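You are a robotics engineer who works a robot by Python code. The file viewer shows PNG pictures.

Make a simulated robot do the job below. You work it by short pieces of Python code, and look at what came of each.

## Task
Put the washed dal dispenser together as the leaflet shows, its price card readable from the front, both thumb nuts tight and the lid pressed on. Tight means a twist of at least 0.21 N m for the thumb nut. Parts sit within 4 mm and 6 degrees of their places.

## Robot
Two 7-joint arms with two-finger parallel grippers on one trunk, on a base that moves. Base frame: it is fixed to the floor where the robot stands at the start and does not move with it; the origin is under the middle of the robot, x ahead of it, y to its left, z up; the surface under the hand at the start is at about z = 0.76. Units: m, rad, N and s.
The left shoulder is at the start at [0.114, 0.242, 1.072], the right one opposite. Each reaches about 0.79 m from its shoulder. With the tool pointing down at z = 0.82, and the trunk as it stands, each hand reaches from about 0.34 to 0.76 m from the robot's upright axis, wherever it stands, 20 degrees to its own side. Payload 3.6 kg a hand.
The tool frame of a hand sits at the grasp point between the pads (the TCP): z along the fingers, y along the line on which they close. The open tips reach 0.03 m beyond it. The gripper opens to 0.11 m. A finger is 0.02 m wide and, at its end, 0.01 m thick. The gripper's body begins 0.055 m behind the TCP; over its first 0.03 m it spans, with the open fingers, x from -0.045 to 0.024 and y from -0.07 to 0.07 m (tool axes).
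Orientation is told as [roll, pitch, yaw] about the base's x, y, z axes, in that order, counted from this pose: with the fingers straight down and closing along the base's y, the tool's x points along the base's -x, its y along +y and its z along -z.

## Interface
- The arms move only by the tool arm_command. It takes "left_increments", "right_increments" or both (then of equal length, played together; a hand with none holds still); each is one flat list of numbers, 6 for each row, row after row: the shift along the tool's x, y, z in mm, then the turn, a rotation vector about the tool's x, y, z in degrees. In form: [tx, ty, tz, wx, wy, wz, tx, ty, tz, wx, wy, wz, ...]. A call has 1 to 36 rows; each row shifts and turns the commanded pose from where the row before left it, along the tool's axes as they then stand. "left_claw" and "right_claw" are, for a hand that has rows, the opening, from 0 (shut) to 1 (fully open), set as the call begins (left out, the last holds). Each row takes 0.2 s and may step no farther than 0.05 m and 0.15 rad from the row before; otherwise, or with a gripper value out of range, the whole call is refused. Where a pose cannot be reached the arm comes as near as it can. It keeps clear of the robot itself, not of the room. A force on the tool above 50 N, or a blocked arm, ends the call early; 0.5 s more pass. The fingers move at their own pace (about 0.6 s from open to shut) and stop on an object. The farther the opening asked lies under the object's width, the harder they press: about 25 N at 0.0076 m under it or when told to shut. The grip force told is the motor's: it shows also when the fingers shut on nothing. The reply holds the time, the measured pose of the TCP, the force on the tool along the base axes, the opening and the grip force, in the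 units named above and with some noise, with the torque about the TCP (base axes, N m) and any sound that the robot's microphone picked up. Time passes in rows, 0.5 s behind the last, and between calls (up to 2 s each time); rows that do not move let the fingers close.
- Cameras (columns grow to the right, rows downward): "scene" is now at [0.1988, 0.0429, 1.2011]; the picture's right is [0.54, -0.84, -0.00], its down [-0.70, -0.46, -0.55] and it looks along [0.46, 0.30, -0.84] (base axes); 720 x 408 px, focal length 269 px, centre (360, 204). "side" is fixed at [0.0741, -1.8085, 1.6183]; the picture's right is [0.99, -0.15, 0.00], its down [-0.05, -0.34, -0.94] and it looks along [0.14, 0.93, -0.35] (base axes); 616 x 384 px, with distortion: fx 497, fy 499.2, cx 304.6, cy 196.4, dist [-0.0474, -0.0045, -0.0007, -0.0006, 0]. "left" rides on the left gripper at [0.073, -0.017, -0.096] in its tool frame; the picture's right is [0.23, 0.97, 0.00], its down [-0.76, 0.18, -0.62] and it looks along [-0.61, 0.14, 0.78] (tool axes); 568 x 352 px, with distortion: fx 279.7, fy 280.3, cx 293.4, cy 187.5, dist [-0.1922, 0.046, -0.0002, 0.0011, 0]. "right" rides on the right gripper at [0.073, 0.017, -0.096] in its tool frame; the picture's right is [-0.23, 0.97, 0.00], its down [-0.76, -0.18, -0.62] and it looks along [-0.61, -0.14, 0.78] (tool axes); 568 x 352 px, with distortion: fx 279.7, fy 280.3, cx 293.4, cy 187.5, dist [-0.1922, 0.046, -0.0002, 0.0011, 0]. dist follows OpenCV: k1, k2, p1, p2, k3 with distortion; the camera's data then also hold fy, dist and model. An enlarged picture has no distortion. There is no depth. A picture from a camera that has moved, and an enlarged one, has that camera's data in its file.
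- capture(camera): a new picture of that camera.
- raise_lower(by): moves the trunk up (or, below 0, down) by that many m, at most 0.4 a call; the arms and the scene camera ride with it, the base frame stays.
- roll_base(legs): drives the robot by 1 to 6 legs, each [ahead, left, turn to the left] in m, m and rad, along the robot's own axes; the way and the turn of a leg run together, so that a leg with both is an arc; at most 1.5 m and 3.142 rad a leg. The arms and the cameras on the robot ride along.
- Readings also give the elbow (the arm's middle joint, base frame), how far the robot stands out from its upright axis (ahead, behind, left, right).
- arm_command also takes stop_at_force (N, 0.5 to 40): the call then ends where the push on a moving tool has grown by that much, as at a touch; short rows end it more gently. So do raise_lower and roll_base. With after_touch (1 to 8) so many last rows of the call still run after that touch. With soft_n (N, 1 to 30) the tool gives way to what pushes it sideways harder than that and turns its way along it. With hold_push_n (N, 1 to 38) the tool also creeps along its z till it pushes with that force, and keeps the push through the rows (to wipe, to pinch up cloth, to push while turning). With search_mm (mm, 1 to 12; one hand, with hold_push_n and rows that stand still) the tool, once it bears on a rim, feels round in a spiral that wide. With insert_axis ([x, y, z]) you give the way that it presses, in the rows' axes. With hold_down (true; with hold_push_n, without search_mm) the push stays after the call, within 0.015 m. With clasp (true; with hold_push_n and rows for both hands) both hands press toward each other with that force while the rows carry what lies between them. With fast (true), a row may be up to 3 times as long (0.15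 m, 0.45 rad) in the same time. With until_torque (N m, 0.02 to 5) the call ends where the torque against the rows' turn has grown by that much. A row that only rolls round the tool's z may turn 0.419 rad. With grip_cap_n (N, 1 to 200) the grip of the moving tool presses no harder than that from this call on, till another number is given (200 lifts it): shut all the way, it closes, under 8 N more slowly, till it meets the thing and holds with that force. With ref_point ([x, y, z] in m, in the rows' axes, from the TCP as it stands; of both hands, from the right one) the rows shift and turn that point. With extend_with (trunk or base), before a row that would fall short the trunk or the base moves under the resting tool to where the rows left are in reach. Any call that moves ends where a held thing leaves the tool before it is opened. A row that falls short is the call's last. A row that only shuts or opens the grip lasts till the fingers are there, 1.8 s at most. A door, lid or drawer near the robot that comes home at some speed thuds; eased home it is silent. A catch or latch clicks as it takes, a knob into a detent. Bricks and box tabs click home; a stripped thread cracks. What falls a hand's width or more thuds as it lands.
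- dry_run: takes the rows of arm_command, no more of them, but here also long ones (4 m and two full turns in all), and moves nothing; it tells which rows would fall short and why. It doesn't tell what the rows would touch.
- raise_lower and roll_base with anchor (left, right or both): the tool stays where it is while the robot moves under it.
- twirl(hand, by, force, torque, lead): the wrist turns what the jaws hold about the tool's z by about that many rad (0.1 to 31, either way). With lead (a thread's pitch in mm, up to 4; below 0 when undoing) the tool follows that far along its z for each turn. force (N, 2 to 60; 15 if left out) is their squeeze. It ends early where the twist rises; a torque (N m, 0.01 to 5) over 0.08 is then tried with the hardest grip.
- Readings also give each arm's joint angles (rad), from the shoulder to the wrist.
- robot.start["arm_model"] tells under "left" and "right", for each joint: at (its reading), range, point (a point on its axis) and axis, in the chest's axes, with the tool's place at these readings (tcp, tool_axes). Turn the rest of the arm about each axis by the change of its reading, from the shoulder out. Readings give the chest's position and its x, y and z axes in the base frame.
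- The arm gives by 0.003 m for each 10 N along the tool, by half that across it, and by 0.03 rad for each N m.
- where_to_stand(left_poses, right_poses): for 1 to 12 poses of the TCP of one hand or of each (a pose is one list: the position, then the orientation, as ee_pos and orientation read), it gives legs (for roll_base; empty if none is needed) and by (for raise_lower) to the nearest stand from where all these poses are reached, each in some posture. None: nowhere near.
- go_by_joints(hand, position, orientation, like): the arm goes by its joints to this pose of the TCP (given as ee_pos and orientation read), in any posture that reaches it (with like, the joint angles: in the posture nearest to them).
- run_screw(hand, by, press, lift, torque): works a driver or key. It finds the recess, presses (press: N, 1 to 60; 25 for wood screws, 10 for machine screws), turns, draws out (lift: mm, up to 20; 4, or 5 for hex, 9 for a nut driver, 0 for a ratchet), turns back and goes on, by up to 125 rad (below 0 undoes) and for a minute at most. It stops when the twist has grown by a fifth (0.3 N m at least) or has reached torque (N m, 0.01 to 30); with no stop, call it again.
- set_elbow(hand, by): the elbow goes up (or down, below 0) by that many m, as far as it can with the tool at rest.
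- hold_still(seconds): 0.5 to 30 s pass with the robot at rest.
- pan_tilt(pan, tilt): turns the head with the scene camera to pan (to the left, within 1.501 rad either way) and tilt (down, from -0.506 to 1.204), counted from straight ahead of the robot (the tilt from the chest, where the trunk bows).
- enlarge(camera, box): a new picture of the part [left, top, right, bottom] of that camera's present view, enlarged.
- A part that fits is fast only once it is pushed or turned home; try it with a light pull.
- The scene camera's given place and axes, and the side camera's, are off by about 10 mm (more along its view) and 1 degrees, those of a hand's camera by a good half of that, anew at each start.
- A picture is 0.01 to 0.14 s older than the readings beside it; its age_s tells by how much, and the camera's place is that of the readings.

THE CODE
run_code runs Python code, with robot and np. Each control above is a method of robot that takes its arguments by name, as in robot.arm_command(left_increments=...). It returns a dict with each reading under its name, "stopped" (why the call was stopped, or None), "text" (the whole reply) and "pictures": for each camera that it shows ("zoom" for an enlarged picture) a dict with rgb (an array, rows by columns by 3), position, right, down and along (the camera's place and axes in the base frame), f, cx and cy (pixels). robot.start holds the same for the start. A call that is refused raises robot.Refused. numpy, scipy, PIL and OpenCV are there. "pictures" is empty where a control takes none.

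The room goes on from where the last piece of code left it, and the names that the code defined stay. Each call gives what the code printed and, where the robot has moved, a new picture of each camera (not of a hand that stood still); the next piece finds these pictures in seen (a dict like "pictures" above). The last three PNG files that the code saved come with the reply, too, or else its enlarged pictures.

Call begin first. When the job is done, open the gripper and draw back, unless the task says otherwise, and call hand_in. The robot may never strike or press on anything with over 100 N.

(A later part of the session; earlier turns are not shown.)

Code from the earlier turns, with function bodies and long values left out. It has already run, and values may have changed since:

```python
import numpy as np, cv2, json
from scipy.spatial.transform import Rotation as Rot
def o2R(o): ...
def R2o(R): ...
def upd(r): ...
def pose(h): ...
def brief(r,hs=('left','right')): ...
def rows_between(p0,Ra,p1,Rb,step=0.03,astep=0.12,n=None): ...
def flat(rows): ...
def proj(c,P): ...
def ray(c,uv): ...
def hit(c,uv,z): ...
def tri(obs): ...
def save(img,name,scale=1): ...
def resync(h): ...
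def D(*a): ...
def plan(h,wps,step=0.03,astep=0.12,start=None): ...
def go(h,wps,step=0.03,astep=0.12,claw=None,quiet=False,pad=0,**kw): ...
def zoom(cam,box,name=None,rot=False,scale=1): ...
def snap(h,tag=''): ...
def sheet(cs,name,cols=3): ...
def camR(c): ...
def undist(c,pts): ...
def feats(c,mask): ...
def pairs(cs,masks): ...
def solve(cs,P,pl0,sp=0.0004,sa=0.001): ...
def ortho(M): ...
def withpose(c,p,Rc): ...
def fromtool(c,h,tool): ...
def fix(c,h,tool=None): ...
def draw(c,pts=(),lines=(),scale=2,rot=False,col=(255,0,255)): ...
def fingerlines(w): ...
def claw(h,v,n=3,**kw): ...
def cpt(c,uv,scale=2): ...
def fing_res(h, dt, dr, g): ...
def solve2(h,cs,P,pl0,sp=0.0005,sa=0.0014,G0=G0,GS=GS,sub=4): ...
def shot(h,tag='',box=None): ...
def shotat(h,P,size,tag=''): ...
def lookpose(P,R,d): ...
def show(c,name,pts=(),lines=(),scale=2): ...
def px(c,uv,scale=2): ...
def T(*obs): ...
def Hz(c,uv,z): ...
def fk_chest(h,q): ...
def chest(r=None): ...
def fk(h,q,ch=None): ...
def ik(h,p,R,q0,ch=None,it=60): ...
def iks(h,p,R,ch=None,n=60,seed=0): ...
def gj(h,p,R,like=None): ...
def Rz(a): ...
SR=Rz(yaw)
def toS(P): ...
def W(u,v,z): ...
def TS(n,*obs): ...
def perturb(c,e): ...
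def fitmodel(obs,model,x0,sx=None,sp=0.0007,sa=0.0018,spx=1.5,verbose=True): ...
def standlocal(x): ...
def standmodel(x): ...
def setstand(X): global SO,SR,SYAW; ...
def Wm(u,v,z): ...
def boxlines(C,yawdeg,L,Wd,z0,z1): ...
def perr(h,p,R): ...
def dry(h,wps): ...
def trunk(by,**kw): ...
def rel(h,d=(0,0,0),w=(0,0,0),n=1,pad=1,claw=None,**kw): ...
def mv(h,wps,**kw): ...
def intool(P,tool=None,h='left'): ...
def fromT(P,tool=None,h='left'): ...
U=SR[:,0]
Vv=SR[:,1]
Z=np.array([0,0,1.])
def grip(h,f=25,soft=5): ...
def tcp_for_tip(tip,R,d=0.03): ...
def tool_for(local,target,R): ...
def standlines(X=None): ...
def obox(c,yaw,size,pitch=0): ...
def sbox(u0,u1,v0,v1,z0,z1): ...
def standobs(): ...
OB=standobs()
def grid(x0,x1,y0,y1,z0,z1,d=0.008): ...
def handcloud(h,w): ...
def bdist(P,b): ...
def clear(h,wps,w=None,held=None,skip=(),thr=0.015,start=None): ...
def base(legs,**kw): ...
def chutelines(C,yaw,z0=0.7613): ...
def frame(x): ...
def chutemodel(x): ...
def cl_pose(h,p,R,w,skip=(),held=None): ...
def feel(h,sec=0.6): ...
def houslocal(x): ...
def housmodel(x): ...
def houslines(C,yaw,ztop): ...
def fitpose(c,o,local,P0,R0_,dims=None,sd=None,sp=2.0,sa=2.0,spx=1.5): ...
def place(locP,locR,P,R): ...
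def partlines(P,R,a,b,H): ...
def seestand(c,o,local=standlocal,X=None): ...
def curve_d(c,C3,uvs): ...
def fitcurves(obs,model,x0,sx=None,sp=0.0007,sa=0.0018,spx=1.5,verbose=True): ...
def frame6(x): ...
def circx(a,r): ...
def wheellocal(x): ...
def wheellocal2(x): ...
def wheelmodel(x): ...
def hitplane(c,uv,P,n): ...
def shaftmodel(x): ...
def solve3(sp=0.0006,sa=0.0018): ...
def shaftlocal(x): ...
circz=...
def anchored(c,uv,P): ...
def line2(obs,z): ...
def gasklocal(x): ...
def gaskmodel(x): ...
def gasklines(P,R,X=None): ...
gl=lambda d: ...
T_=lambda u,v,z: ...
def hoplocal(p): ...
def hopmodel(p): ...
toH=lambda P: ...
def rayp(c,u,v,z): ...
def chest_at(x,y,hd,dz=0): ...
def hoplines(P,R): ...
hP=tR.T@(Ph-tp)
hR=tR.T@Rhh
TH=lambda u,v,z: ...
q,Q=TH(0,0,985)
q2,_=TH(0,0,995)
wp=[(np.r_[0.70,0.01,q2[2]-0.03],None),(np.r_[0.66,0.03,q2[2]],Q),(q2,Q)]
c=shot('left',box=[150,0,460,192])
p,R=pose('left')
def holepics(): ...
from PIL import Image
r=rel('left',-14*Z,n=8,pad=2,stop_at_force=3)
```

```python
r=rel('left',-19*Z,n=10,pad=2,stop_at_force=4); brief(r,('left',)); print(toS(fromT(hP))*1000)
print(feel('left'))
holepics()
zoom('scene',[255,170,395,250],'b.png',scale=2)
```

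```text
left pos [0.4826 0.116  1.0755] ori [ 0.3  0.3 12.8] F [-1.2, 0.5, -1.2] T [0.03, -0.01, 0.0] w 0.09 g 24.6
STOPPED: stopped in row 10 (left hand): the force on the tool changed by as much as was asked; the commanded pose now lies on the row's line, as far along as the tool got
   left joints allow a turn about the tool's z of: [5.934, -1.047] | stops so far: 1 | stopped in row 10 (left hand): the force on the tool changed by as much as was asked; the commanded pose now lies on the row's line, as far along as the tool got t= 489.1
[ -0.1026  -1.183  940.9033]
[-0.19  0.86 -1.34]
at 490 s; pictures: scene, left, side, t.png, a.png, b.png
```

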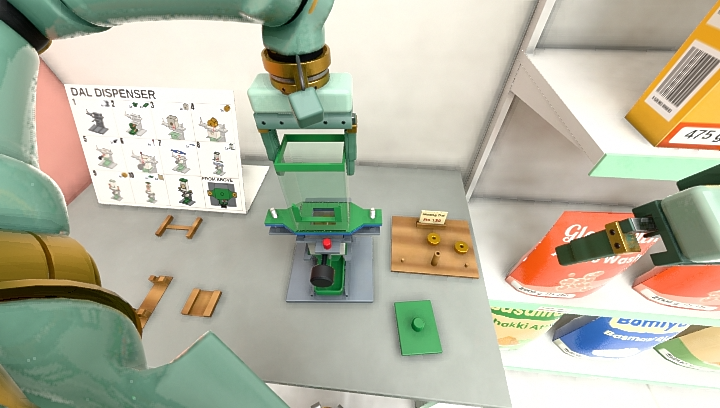

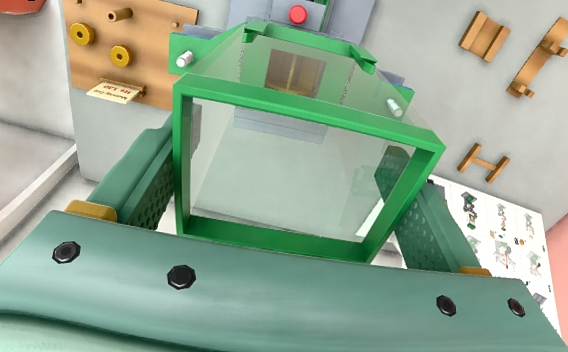

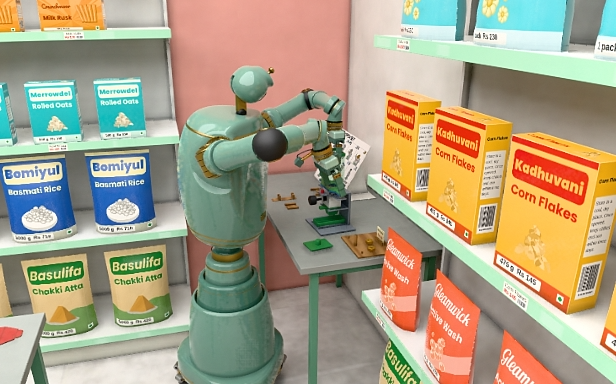

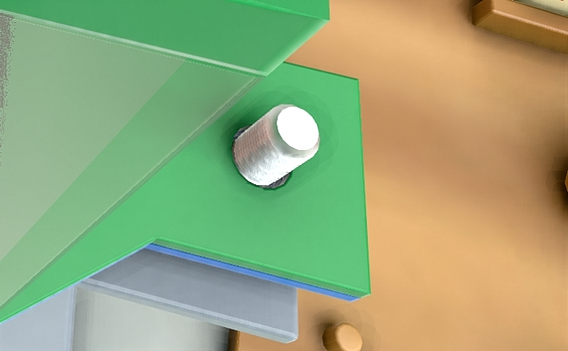

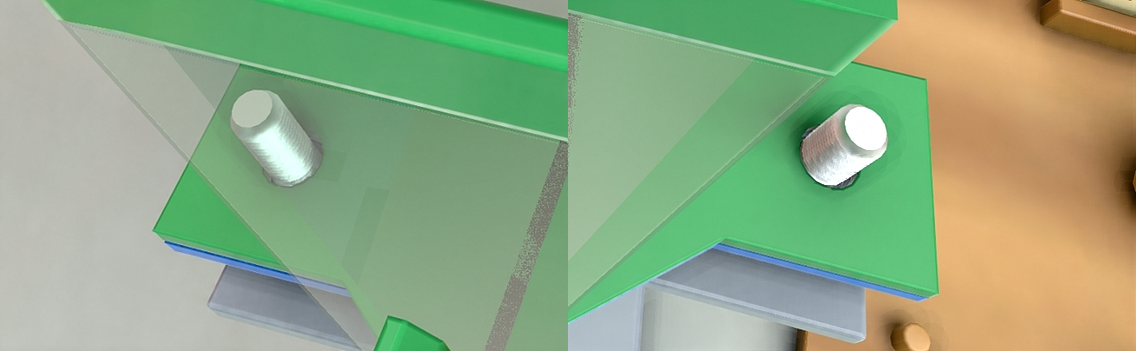

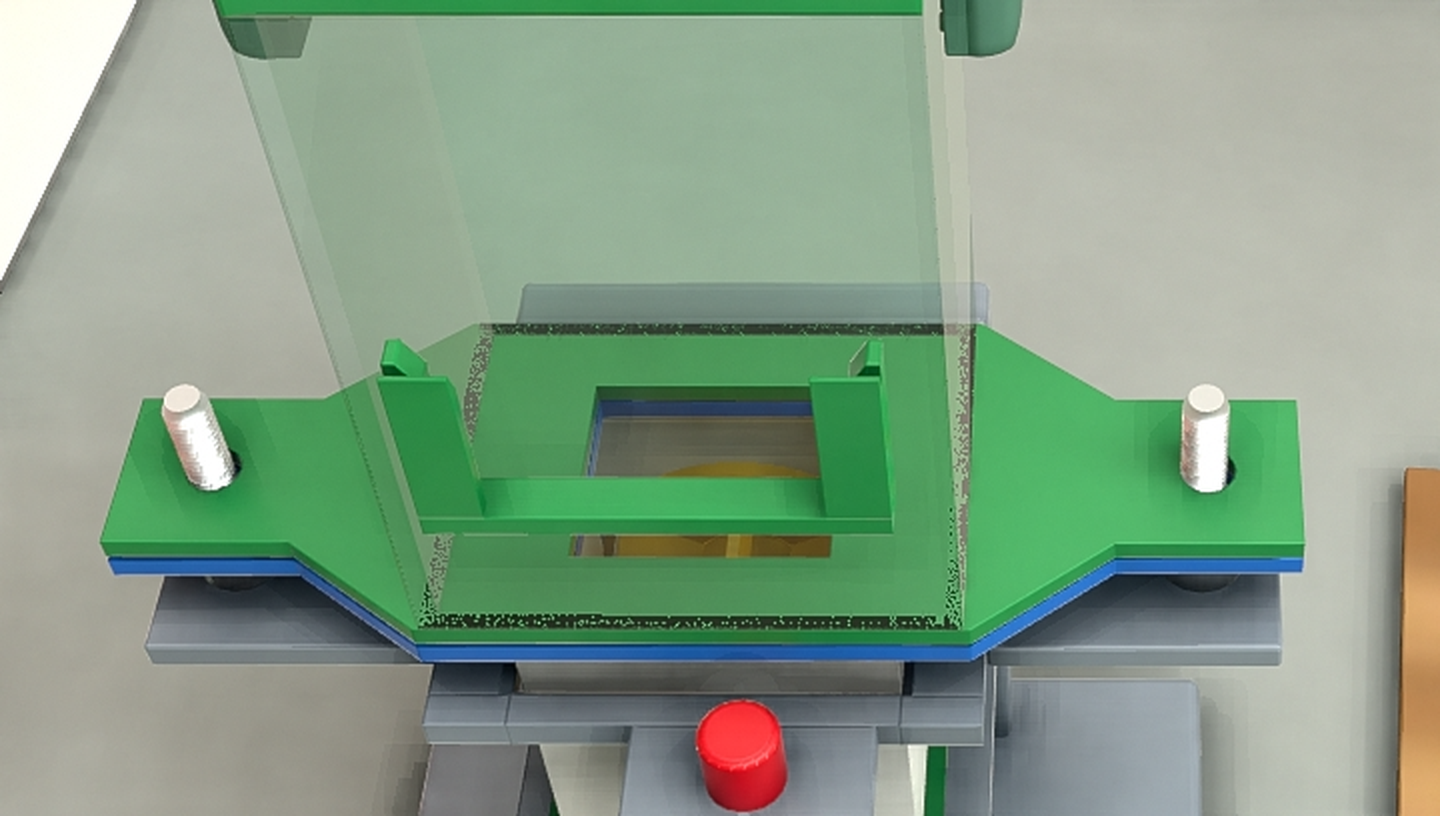

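```python
r=rel('left',-0.8*Z+0.3*Vv,n=2,pad=2,stop_at_force=4); print(feel('left'))
r=claw('left',0.9,n=3); r=claw('left',1.0,n=2); brief(r,('left',))
r=rel('left',60*Z,n=5,pad=1,stop_at_force=4); brief(r,('left',))
OB['hopper']=sbox(-34,34,-45,45,940,1086); OB['holder']=sbox(-41.5,-33,-36,36,975,1015); OB['gasket']=sbox(-33.5,33.5,-101,101,932,940.5)
zoom('scene',[255,110,395,250],'b.png',scale=2)
c=shot('left'); show(c,'a.png',lines=hoplines(Wm(0,0,940.5),SR))
```

```text
[0.   1.63 0.36]
left pos [0.4829 0.1161 1.0744] ori [ 0.6  0.3 13. ] F [-0.3, -0.7, 0.1] T [0.03, 0.02, 0.01] w 0.1099 g 0.2
   left joints allow a turn about the tool's z of: [5.934, -1.047] | stops so far: 1 t= 493.0
left pos [0.4821 0.1153 1.137 ] ori [ 0.5  0.3 13. ] F [1.1, -0.1, -0.1] T [-0.01, 0.03, 0.01] w 0.1099 g 0.1
   left joints allow a turn about the tool's z of: [5.585, -1.047] | stops so far: 1 t= 495.8
at 496 s; pictures: scene, left, side, b.png, a.png
```

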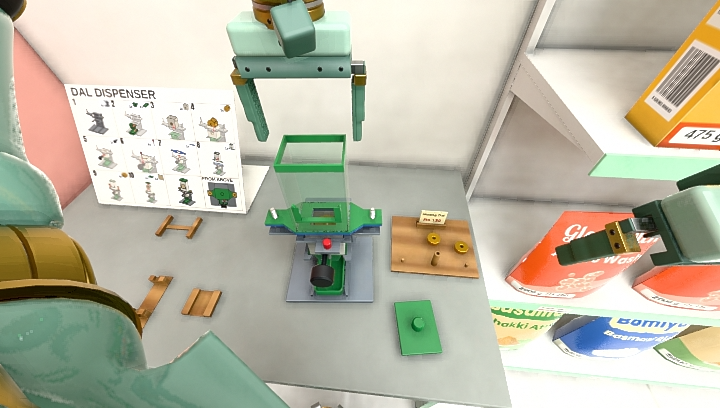

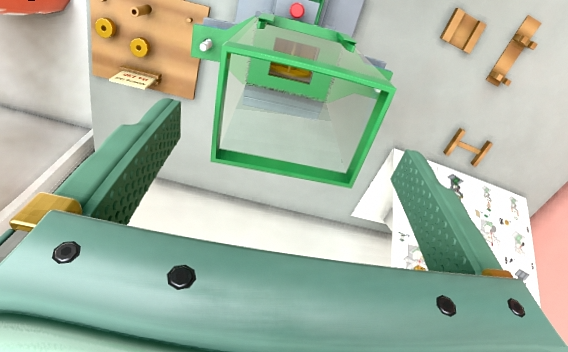

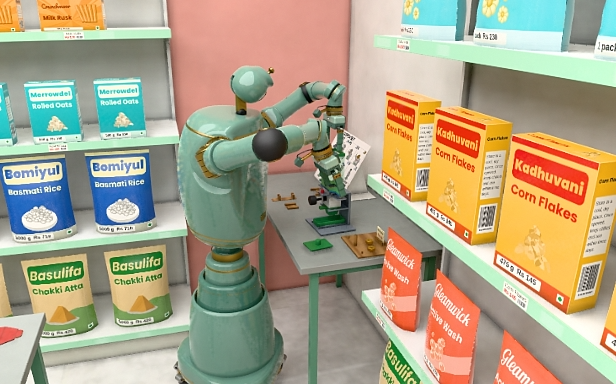

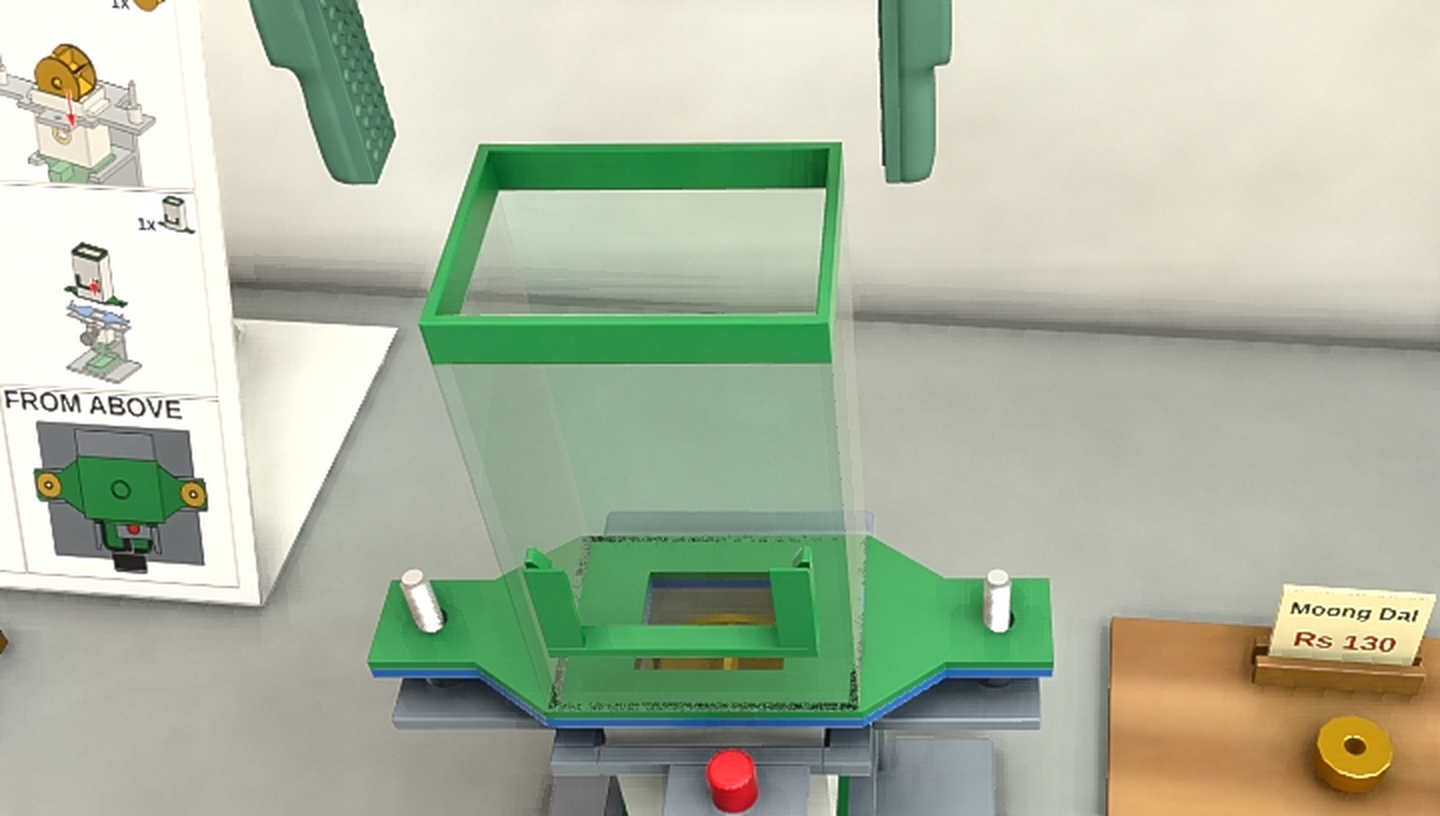

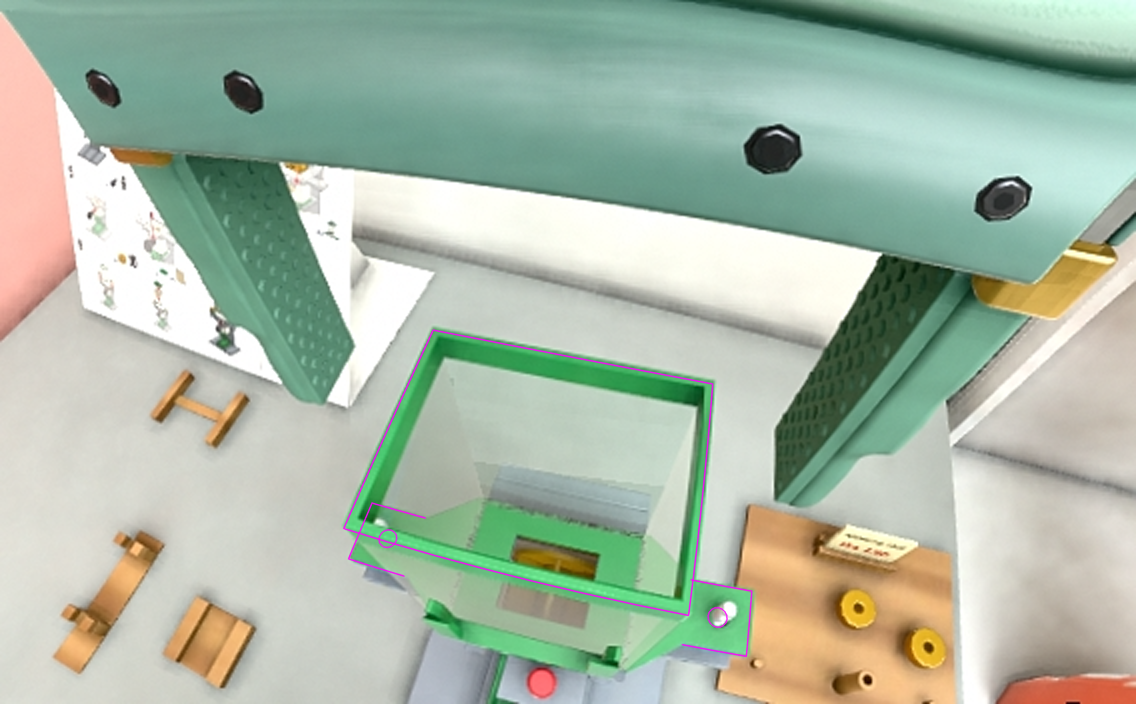

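```python
import time
t0=time.time()
r=rel('left',25*Z,n=2,pad=0)
wp=[((0.52,0.20,1.17),D(0,0,-20))]
print(dry('left',wp)); clear('left',wp); r=mv('left',wp,fine=0)
wp=[((0.33,-0.27,1.06),D(0,0,-25))]
print(dry('right',wp)); clear('right',wp); r=mv('right',wp,fine=0,claw=0.35)
r=base([[0,0,np.radians(21.5)],[-0.01,0,0]])
r=upd(robot.pan_tilt(pan=0.1,tilt=0.85))
print(time.time()-t0)
```

```text
every row is in reach
True
close: {}
left pos [0.5201 0.1987 1.1686] ori [  0.   -0.2 -20.2] F [-0.2, -0.6, 0.7] T [0.01, -0.05, 0.04] w 0.1099 g 0.0
   left joints allow a turn about the tool's z of: [4.538, -1.396] | stops so far: 1 t= 498.4
   err [ 0.1 -1.3 -1.4] [-0.06 -0.16 -0.17] q [2.766, 1.236, -2.157, 2.016, 2.855, -2.279, 1.588]
every row is in reach
True
close: {}
right pos [ 0.3294 -0.268   1.0624] ori [  0.2  -0.1 -25.2] F [-0.4, -0.1, 0.1] T [-0.01, 0.02, 0.0] w 0.0389 g 0.1
   right joints allow a turn about the tool's z of: [1.571, -5.76] | stops so far: 1 t= 500.3
   err [-0.6  2.   2.4] [ 0.13 -0.12 -0.21] q [2.354, 0.67, -1.991, 2.232, 2.407, -1.527, 1.915]
left pos [0.4089 0.3555 1.1697] ori [ 0.  -0.2  0.7] F [-0.3, -0.2, 0.1] T [-0.01, 0.02, 0.01] w 0.1099 g 0.1
right pos [ 0.3935 -0.148   1.062 ] ori [ 0.1 -0.1 -4.6] F [-0.4, 0.7, -0.2] T [-0.03, -0.03, 0.01] w 0.0389 g 0.0
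   stops so far: 1 t= 502.5
[0.0263, -0.0006, -0.014] [0.426, 0.305, 0.601, 0.486]
6.061185121536255
at 504 s; pictures: scene, right, left, side
```

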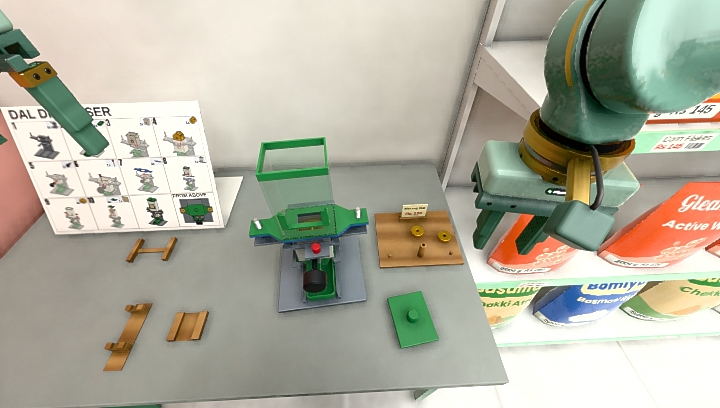

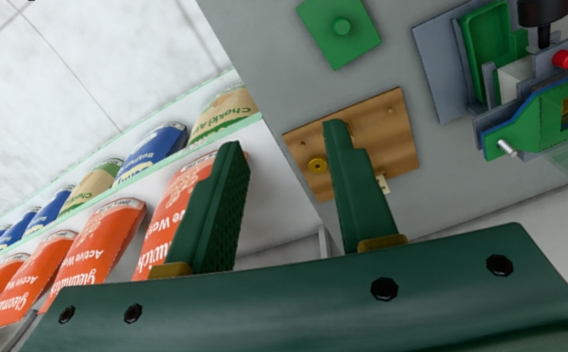

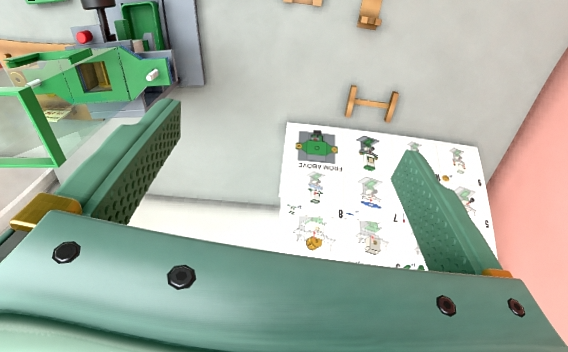

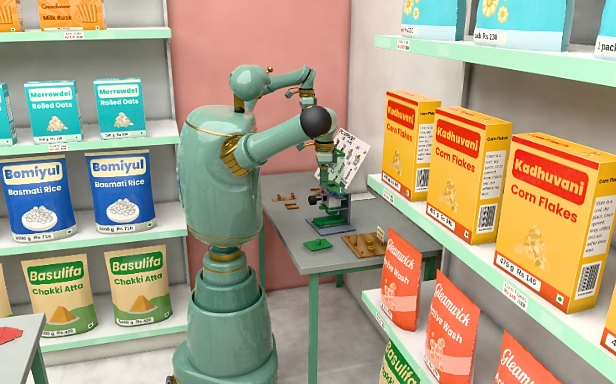

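```python
from PIL import ImageDraw
def gridpic(h,name,axis):
    p,R=pose(h); sd=robot.capture(camera='side')['pictures']['side']
    def pj(c,P):
        d=np.array(P)-np.array(c['position']); z=d@np.array(c['along']); return np.array([c['cx']+c['f']*(d@np.array(c['right']))/z,c['cy']+c['f']*(d@np.array(c['down']))/z])
    u=pj(sd,p-0.06*R[:,2]); c=robot.enlarge(camera='side',box=[u[0]-50,u[1]-38,u[0]+50,u[1]+38])['pictures']['zoom']
    im=Image.fromarray(c['rgb']); k=1400/im.width; im=im.resize((1400,int(im.height*k)),Image.LANCZOS); d=ImageDraw.Draw(im)
    for a in range(-100,121,20):
        e=np.zeros(3); e[axis]=a/1000
        d.line([tuple(pj(c,p+R@(e+[0,0,z]))*k) for z in(-.16,.04)],fill=(255,0,0) if a==0 else (255,0,255)); d.text(tuple(pj(c,p+R@(e+[0,0,.042]))*k),str(a),fill=(0,0,255))
    for z in range(-160,41,20):
        e=np.zeros(3); e[axis]=1
        d.line([tuple(pj(c,p+R@(e*a+[0,0,z/1000]))*k) for a in(-.1,.12)],fill=(255,0,0) if z==0 else (255,0,255)); d.text(tuple(pj(c,p+R@(e*.122+[0,0,z/1000]))*k),str(z),fill=(0,0,255))
    im.save(name)
# the tool's z across the side camera's line of sight
sp=np.array([0.0741,-1.8085,1.6183]); p0=np.array([0.42,-0.10,1.06]); los=(p0-sp)/np.linalg.norm(p0-sp)
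zt=np.array([0,0,-1.])+los*los[2]; zt/=np.linalg.norm(zt)
R1=np.c_[np.cross(los,zt),los,zt]
R2=np.c_[-los,np.cross(zt,-los),zt]
print(np.degrees(R2o(R1)),np.degrees(R2o(R2)))
for RR,nm,ax in((R1,'a.png',0),(R2,'b.png',1)):
    wp=[(p0,RR)]
    if dry('right',wp) and clear('right',wp,thr=0.03)>0.02:
        mv('right',wp,fine=0); gridpic('right',nm,ax)
```

```text
[-17.7592  -0.     -11.4453] [ 0.     17.7592 78.5547]
every row is in reach
close: {}
right pos [ 0.4219 -0.0999  1.0612] ori [-17.6   0.1 -11.5] F [-1.2, -0.5, -0.3] T [0.02, 0.01, -0.02] w 0.0389 g 0.0
   right joints allow a turn about the tool's z of: [1.396, -5.76] | stops so far: 1 t= 505.2
   err [1.9 0.1 1.2] [ 0.18  0.02 -0.01] q [2.391, 0.244, -2.089, 1.915, 2.646, -1.698, 2.066]
every row is in reach
close: {}
right pos [ 0.4189 -0.1005  1.0595] ori [ 0.1 18.1 79. ] F [0.2, 0.4, 0.3] T [-0.01, 0.01, -0.02] w 0.0389 g 0.0
   right joints allow a turn about the tool's z of: [2.967, -4.189] | stops so far: 1 t= 508.4
   err [-1.1 -0.5 -0.5] [-0.32  0.17  0.42] q [2.084, 0.347, -1.752, 1.929, 2.649, -2.133, 0.869]
at 508 s; pictures: scene, right, side, a.png, b.png
```

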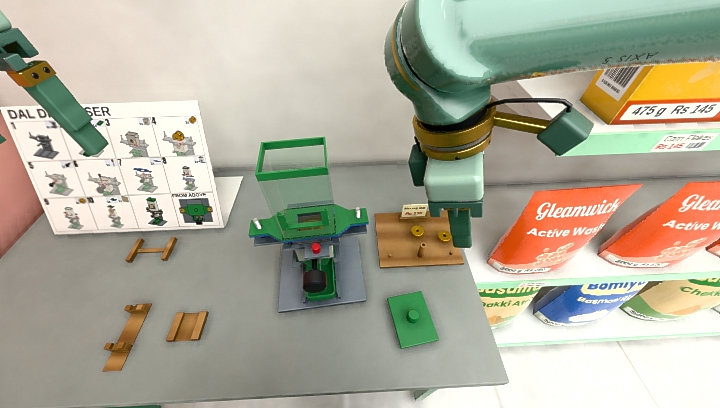

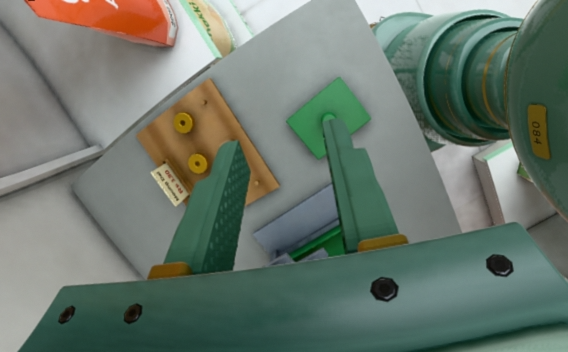

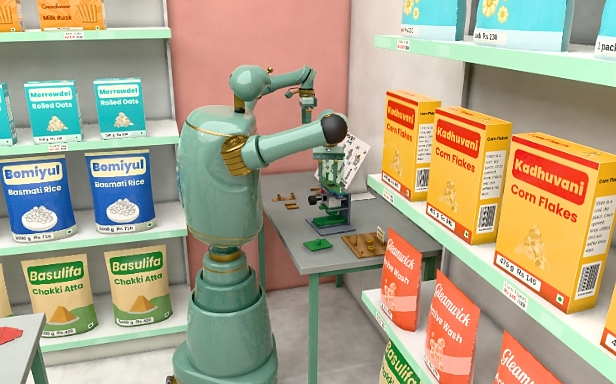

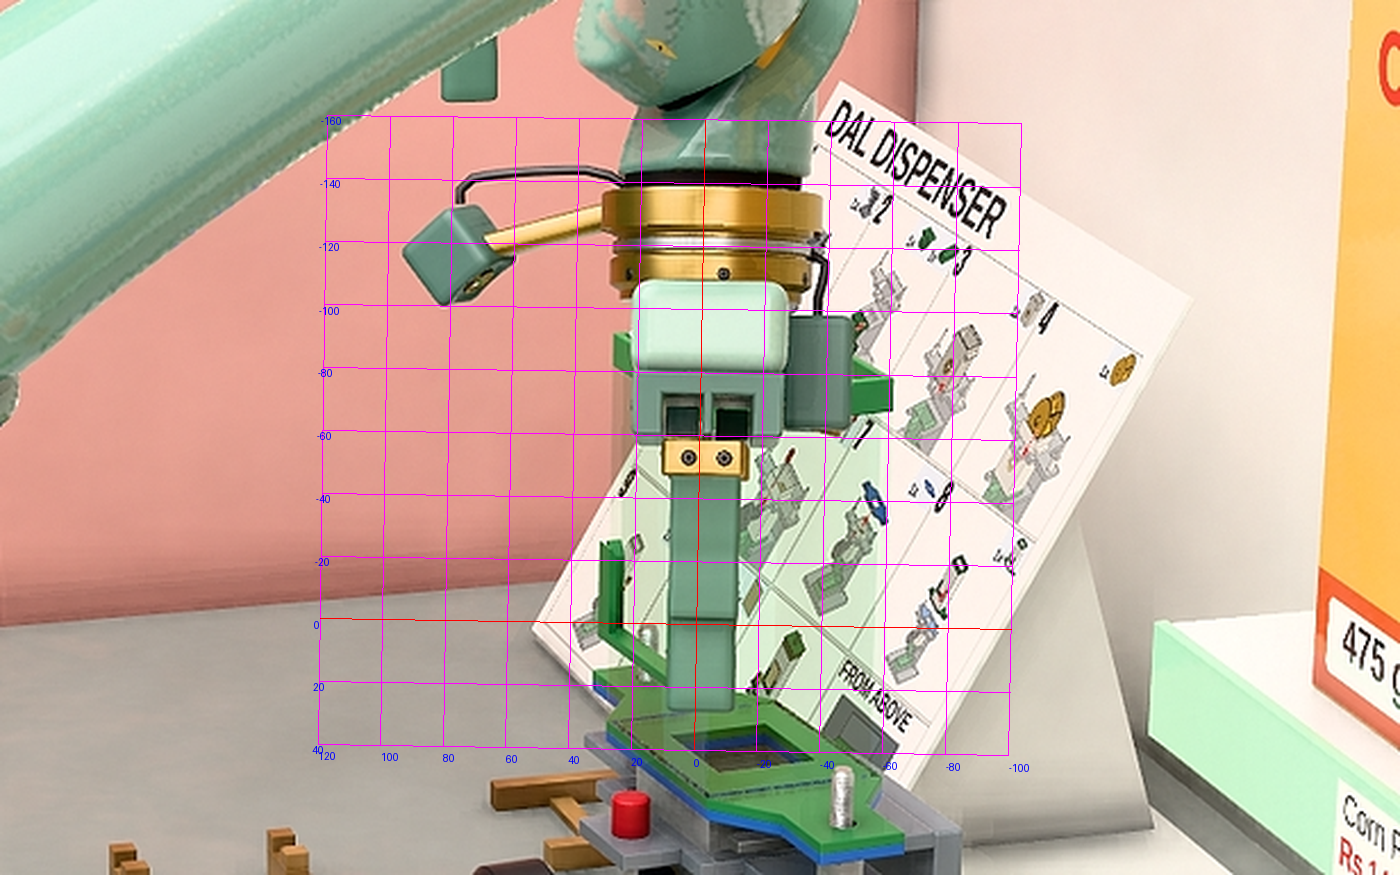

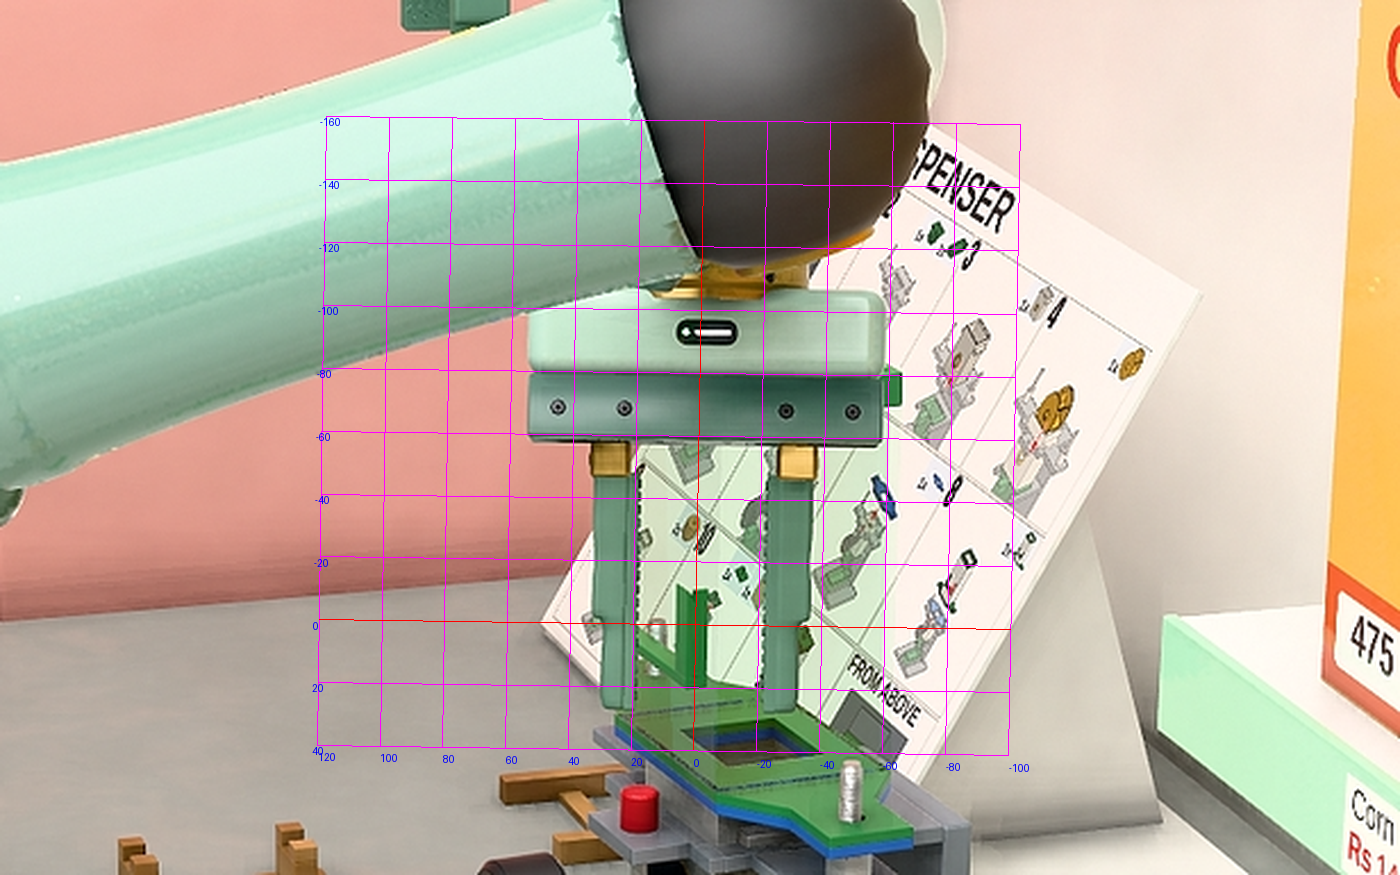

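```python
def cyl(r,z0,z1,st=0.008):
    return np.array([(r*np.cos(t),r*np.sin(t),z) for t in np.linspace(0,2*np.pi,25)[:-1] for z in np.linspace(z0,z1,int(abs(z1-z0)/st)+2)])
def handcloud(h,w):
    s=-1 if h=='left' else 1; C={}; y=max(.058,w/2+.017)
    C['fing']=np.vstack([grid(-.0105,.0105,k*w/2,k*(w/2+.011),.0,.03,.004) for k in(-1,1)]+[grid(-.013,.013,k*w/2,k*(w/2+.016),-.055,.002,.005) for k in(-1,1)])
    C['body']=np.vstack([grid(-.025,.025,-.058,.058,-.107,-.055,.005),grid(-.014,.014,-y,y,-.072,-.055,.005),grid(-.047,-.024,-.021,.021,-.12,-.058,.005),cyl(.038,-.14,-.106),cyl(.052,-.24,-.15)])
    C['cam']=grid(.058,.1,s*.019-.02,s*.019+.02,-.145,-.093)
    return C
def nutpose(N,yaw,tilt=35,low=12.5,back=3.0):
    """tool pose that holds a nut whose top centre is N"""
    R=D(0,-tilt,yaw); f=np.array([np.cos(np.radians(yaw)),np.sin(np.radians(yaw)),0])
    corner=np.array(N)-f*back/1000-Z*low/1000
    return corner-R@np.array([0.010,0,0.030]),R
def mind(h,p,R,w,names):
    out={}
    for a,L in handcloud(h,w).items():
        P=L@R.T+p
        for o in names: out[a+'-'+o]=bdist(P,OB[o])
    k=min(out,key=out.get); return k,round(float(out[k])*1000)
SY=np.degrees(np.arctan2(SR[1,0],SR[0,0])); print(SY)
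for tilt in(25,30,35,40,45):
    print(tilt,[(a,)+mind('right',*nutpose(Wm(0,-85.5,956.5),SY+90+a,tilt),0.040,['hopper','holder','knob','pin','swall']) for a in(-90,-75,-60,-45,0,45,60,75)])
```

```text
12.386279053052577
25 [(-90, 'body-hopper', -18), (-75, 'body-hopper', -12), (-60, 'body-hopper', -1), (-45, 'fing-hopper', 8), (0, 'fing-hopper', 25), (45, 'fing-hopper', 8), (60, 'body-hopper', -1), (75, 'body-hopper', -12)]
30 [(-90, 'body-hopper', -18), (-75, 'body-hopper', -6), (-60, 'body-hopper', 6), (-45, 'fing-hopper', 8), (0, 'fing-hopper', 26), (45, 'fing-hopper', 8), (60, 'body-hopper', 6), (75, 'body-hopper', -6)]
35 [(-90, 'body-hopper', -11), (-75, 'body-hopper', 1), (-60, 'fing-hopper', 7), (-45, 'fing-hopper', 9), (0, 'fing-hopper', 27), (45, 'fing-hopper', 9), (60, 'fing-hopper', 7), (75, 'body-hopper', 1)]
40 [(-90, 'body-hopper', -3), (-75, 'fing-hopper', 7), (-60, 'fing-hopper', 7), (-45, 'fing-hopper', 10), (0, 'fing-hopper', 28), (45, 'fing-hopper', 10), (60, 'fing-hopper', 7), (75, 'fing-hopper', 7)]
45 [(-90, 'body-hopper', 4), (-75, 'fing-hopper', 7), (-60, 'fing-hopper', 8), (-45, 'fing-hopper', 10), (0, 'fing-hopper', 29), (45, 'fing-hopper', 10), (60, 'fing-hopper', 8), (75, 'fing-hopper', 7)]
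at 508 s; pictures: none, as the robot has not moved
```

```python
TILT=38
NR=Wm(0,-85.5,965)
wp=[nutpose(NR+0.03*Z,SY+90,TILT)]+[nutpose(NR,SY+90+a,TILT) for a in(0,20,40,60,40,20,0,-20,-40,-60)]
print(dry('right',wp))
nR=np.array([0.5815,-0.1598,0.7843]); nL=np.array([0.591,-0.0975,0.7843])
print(OB['lid'])
l1=shotat('right',(0.393,-0.087,0.77),0.16); show(l1,'a.png')
q,Q=nutpose(nR,20,TILT)
wp=[((0.46,-0.15,1.0),D(0,-10,40)),(q-0.07*Q[:,2]+0.03*Z,Q)]
print(dry('right',wp+[(q,Q)])); m=clear('right',wp,thr=0.03); clear('right',[(q,Q)],start=wp[-1],w=0.045,thr=0.03)
if m>0.02:
    r=mv('right',wp,fine=0,claw=0.6)
    n1=shotat('right',(nR+nL)/2,0.16); show(n1,'b.png',lines=[circz(nR,0.015),circz(nL,0.015)] if True else ())
```

```text
every row is in reach
True
(array([ 0.393, -0.085,  0.775]), array([[ 0.9659, -0.2588,  0.    ],
       [ 0.2588,  0.9659,  0.    ],
       [ 0.    ,  0.    ,  1.    ]]), array([0.05 , 0.035, 0.015]))
every row is in reach
True
close: {}
close: {'fing-post': (22, 0, 0.9), 'fing-nutR': (5, 0, 1.0), 'fing-board': (3, 0, 1.0), 'fing-nutL': (10, 0, 1.0), 'fing-table': (10, 0, 1.0)}
right pos [ 0.526  -0.1806  0.8913] ori [ -0.1 -38.3  19.8] F [0.6, 0.2, -0.4] T [0.02, 0.03, -0.01] w 0.0664 g 0.0
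   right joints allow a turn about the tool's z of: [2.618, -5.061] | stops so far: 1 t= 511.4
   err [-2.2 -1.4  4.5] [ 0.03 -0.34 -0.3 ] q [1.319, 0.92, -1.576, 2.128, 0.935, -1.225, 1.419]
Traceback (most recent call last):
  File "code139", line 13, in <module>
    n1=shotat('right',(nR+nL)/2,0.16); show(n1,'b.png',lines=[circz(nR,0.015),circz(nL,0.015)] if True else ())
                                                              ~~~~~^^^^^^^^^^
  File "code99", line 10, in circz
    def circz(P,r): return np.array(P)+np.c_[r*np.cos(TH),r*np.sin(TH),0*TH]
                                               ~~~~~~^^^^
TypeError: loop of ufunc does not support argument 0 of type function which has no callable cos method
at 511 s; pictures: scene, right, side, a.png
```

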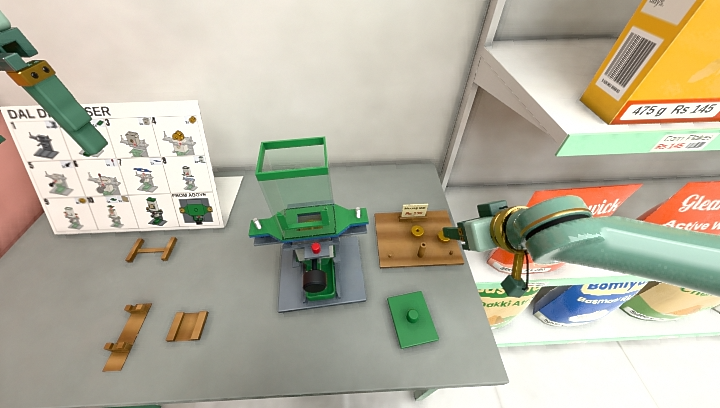

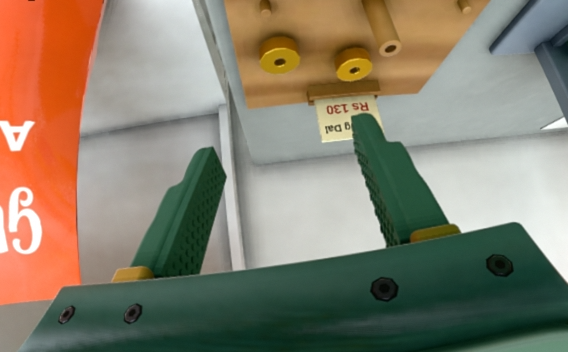

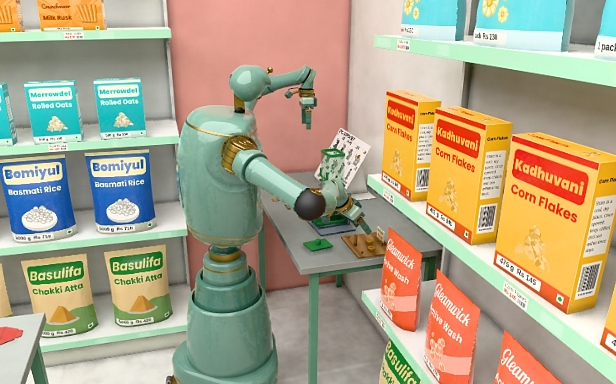

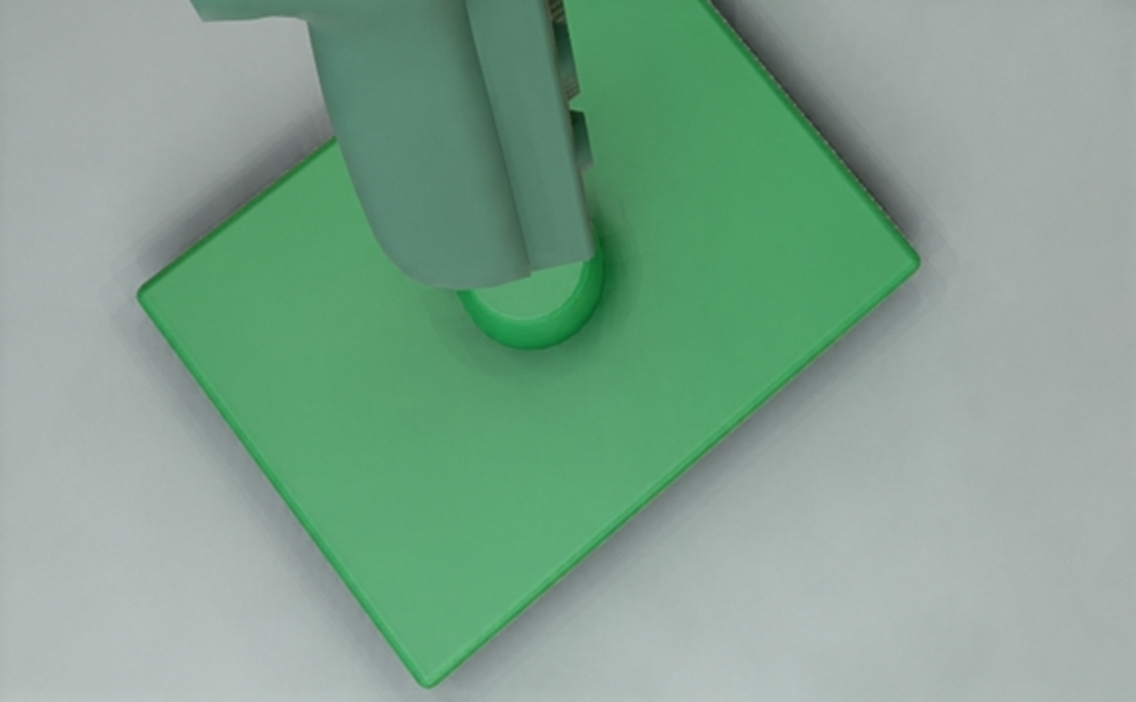

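```python
THop=TH; TH=np.linspace(0,2*np.pi,49)
show(n1,'b.png',lines=[circz(nR,0.015),circz(nL,0.015)])
q,Q=nutpose(nR,20,TILT)
wp=[(q-0.035*Q[:,2]+0.003*Z,Q)]
clear('right',wp,w=0.05,thr=0.02)
r=mv('right',wp,claw=0.42,stop_at_force=4)
n2=shotat('right',nR,0.06); show(n2,'a.png',lines=[circz(nR,0.015),circz(nR-0.012*Z,0.015),circz(nR-0.016*Z,0.008),circz(nR,0.004)])
```

```text
close: {}
right pos [ 0.5509 -0.171   0.8321] ori [ -0.1 -37.8  20.1] F [0.6, -0.3, 0.1] T [-0.02, 0.02, -0.01] w 0.046 g 0.1
   right joints allow a turn about the tool's z of: [2.793, -5.061] | stops so far: 1 t= 515.1
   err [ 2.4  0.8 -0.1] [-0.11  0.16  0.02] q [1.218, 0.817, -1.59, 1.922, 0.812, -1.084, 1.353]
at 515 s; pictures: scene, right, side, b.png, a.png
```

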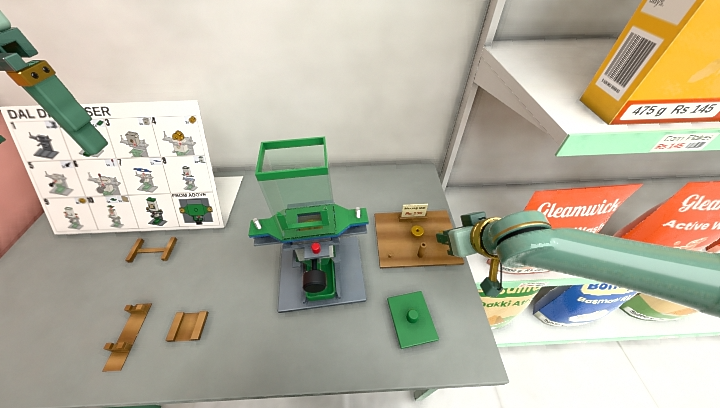

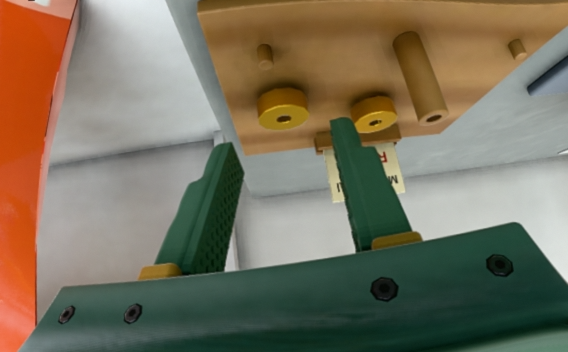

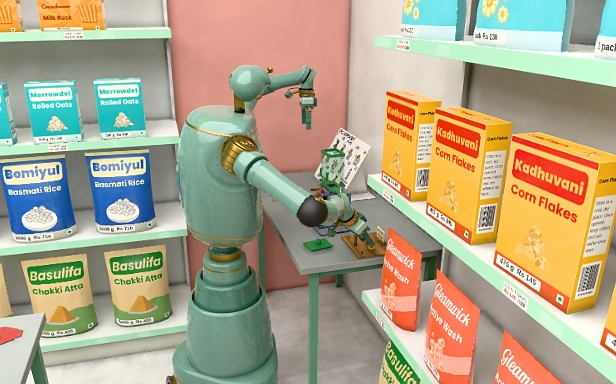

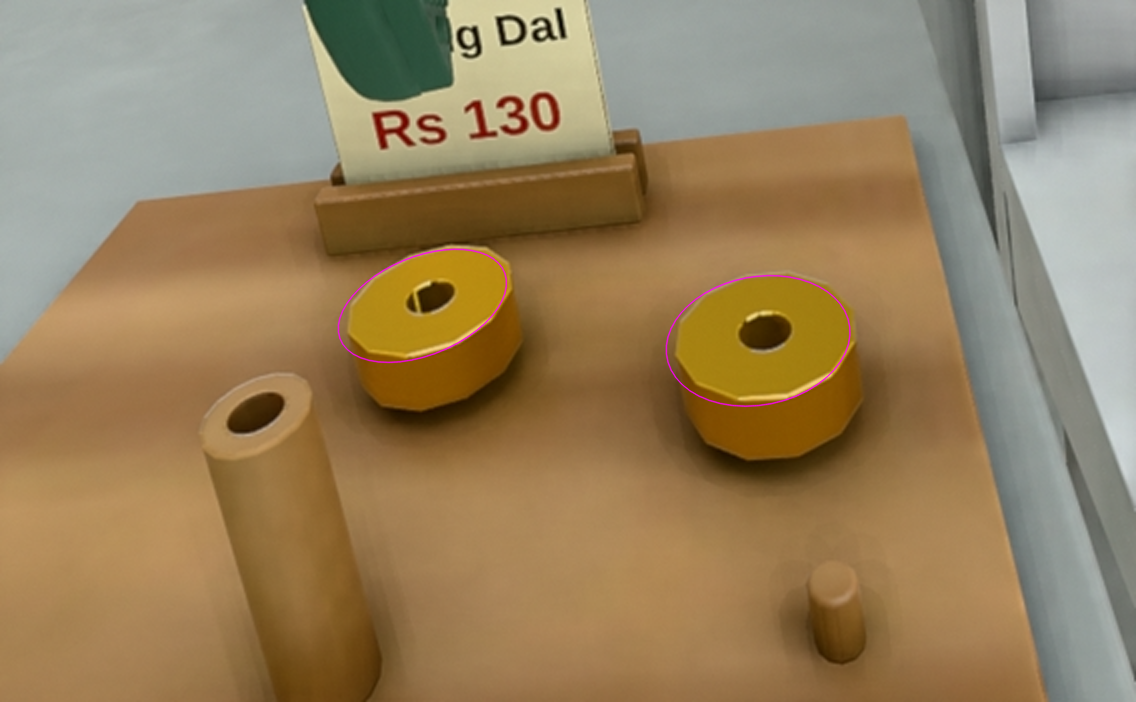

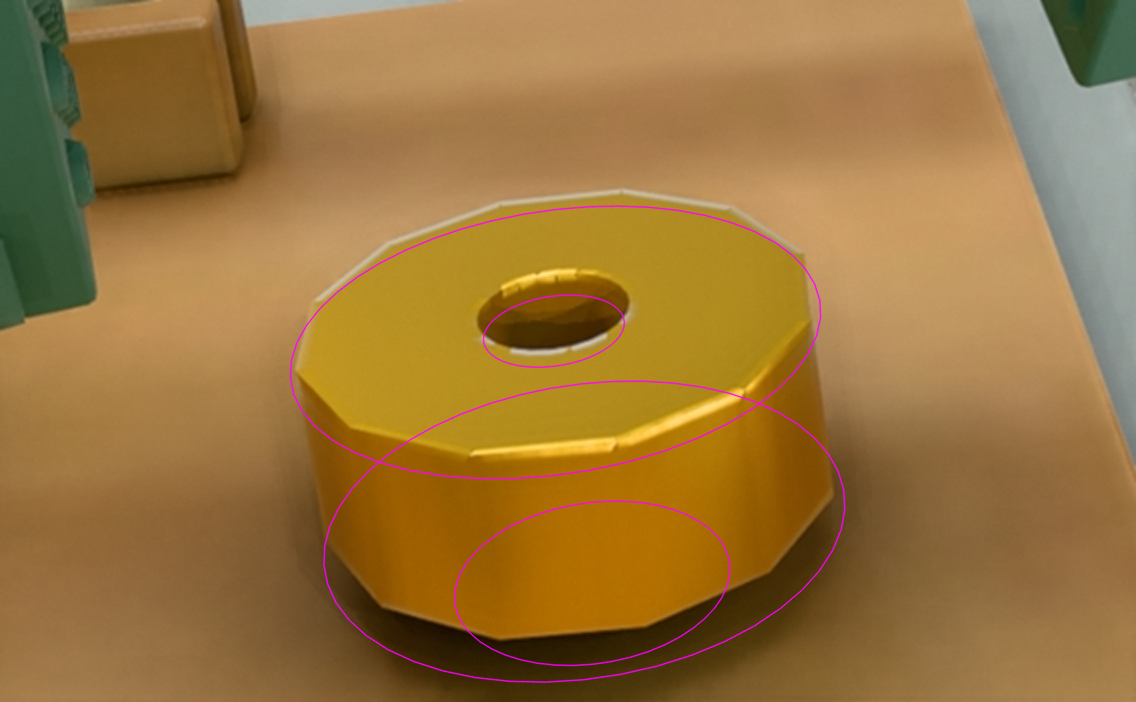

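```python
def nutloc(p):
    M={'c':(0,0,0)}
    for k in range(12):
        a=np.radians(5+30*k); M[f't{5+30*k}']=(p['r']*np.cos(a),p['r']*np.sin(a),-0.2); M[f'b{5+30*k}']=(p['r']*np.cos(a),p['r']*np.sin(a),-p['h'])
    return M
def nutmodel(p):
    R=Rz(np.radians(p['yaw'])); c=np.array([p['x'],p['y'],p['z']]); return {k:(c+R@np.array(v))/1000 for k,v in nutloc(p).items()}
on2={'t125':(297,370),'t155':(349,428),'t185':(470,459),'t215':(616,448),'t245':(746,396),'t275':(809,323),'t305':(805,256),'t335':(733,206),'t5':(623,188),'t35':(500,202),'t65':(389,243),'t95':(315,301),'b155':(383,606),'b185':(501,639),'b215':(645,627),'b245':(771,573),'b275':(834,495),'c':(553,311)}
on1={'c':(765,331),'t155':(697,388),'t185':(741,404),'t215':(791,402),'t245':(834,380),'t275':(856,345),'b185':(751,459),'b215':(799,457),'b245':(841,434)}
NP,cs=fitmodel([(n2,on2),(n1,on1)],nutmodel,dict(x=581.5,y=-159.8,z=784.3,yaw=0,r=15,h=11),sx={'z':0.7})
```

```text
{'x': (581.9, 1.35), 'y': (-160.57, 0.65), 'z': (784.51, 0.69), 'yaw': (-14.32, 0.16), 'r': (14.84, 0.14), 'h': (10.94, 0.12)}
 view err mm [ 0.08 -0.65 -0.57] deg [-0.06  0.3   0.  ] rms 1.6 {}
 view err mm [-0.08  0.65  0.33] deg [0.02 0.03 0.  ] rms 1.6 {}
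at 515 s; pictures: none, as the robot has not moved
```

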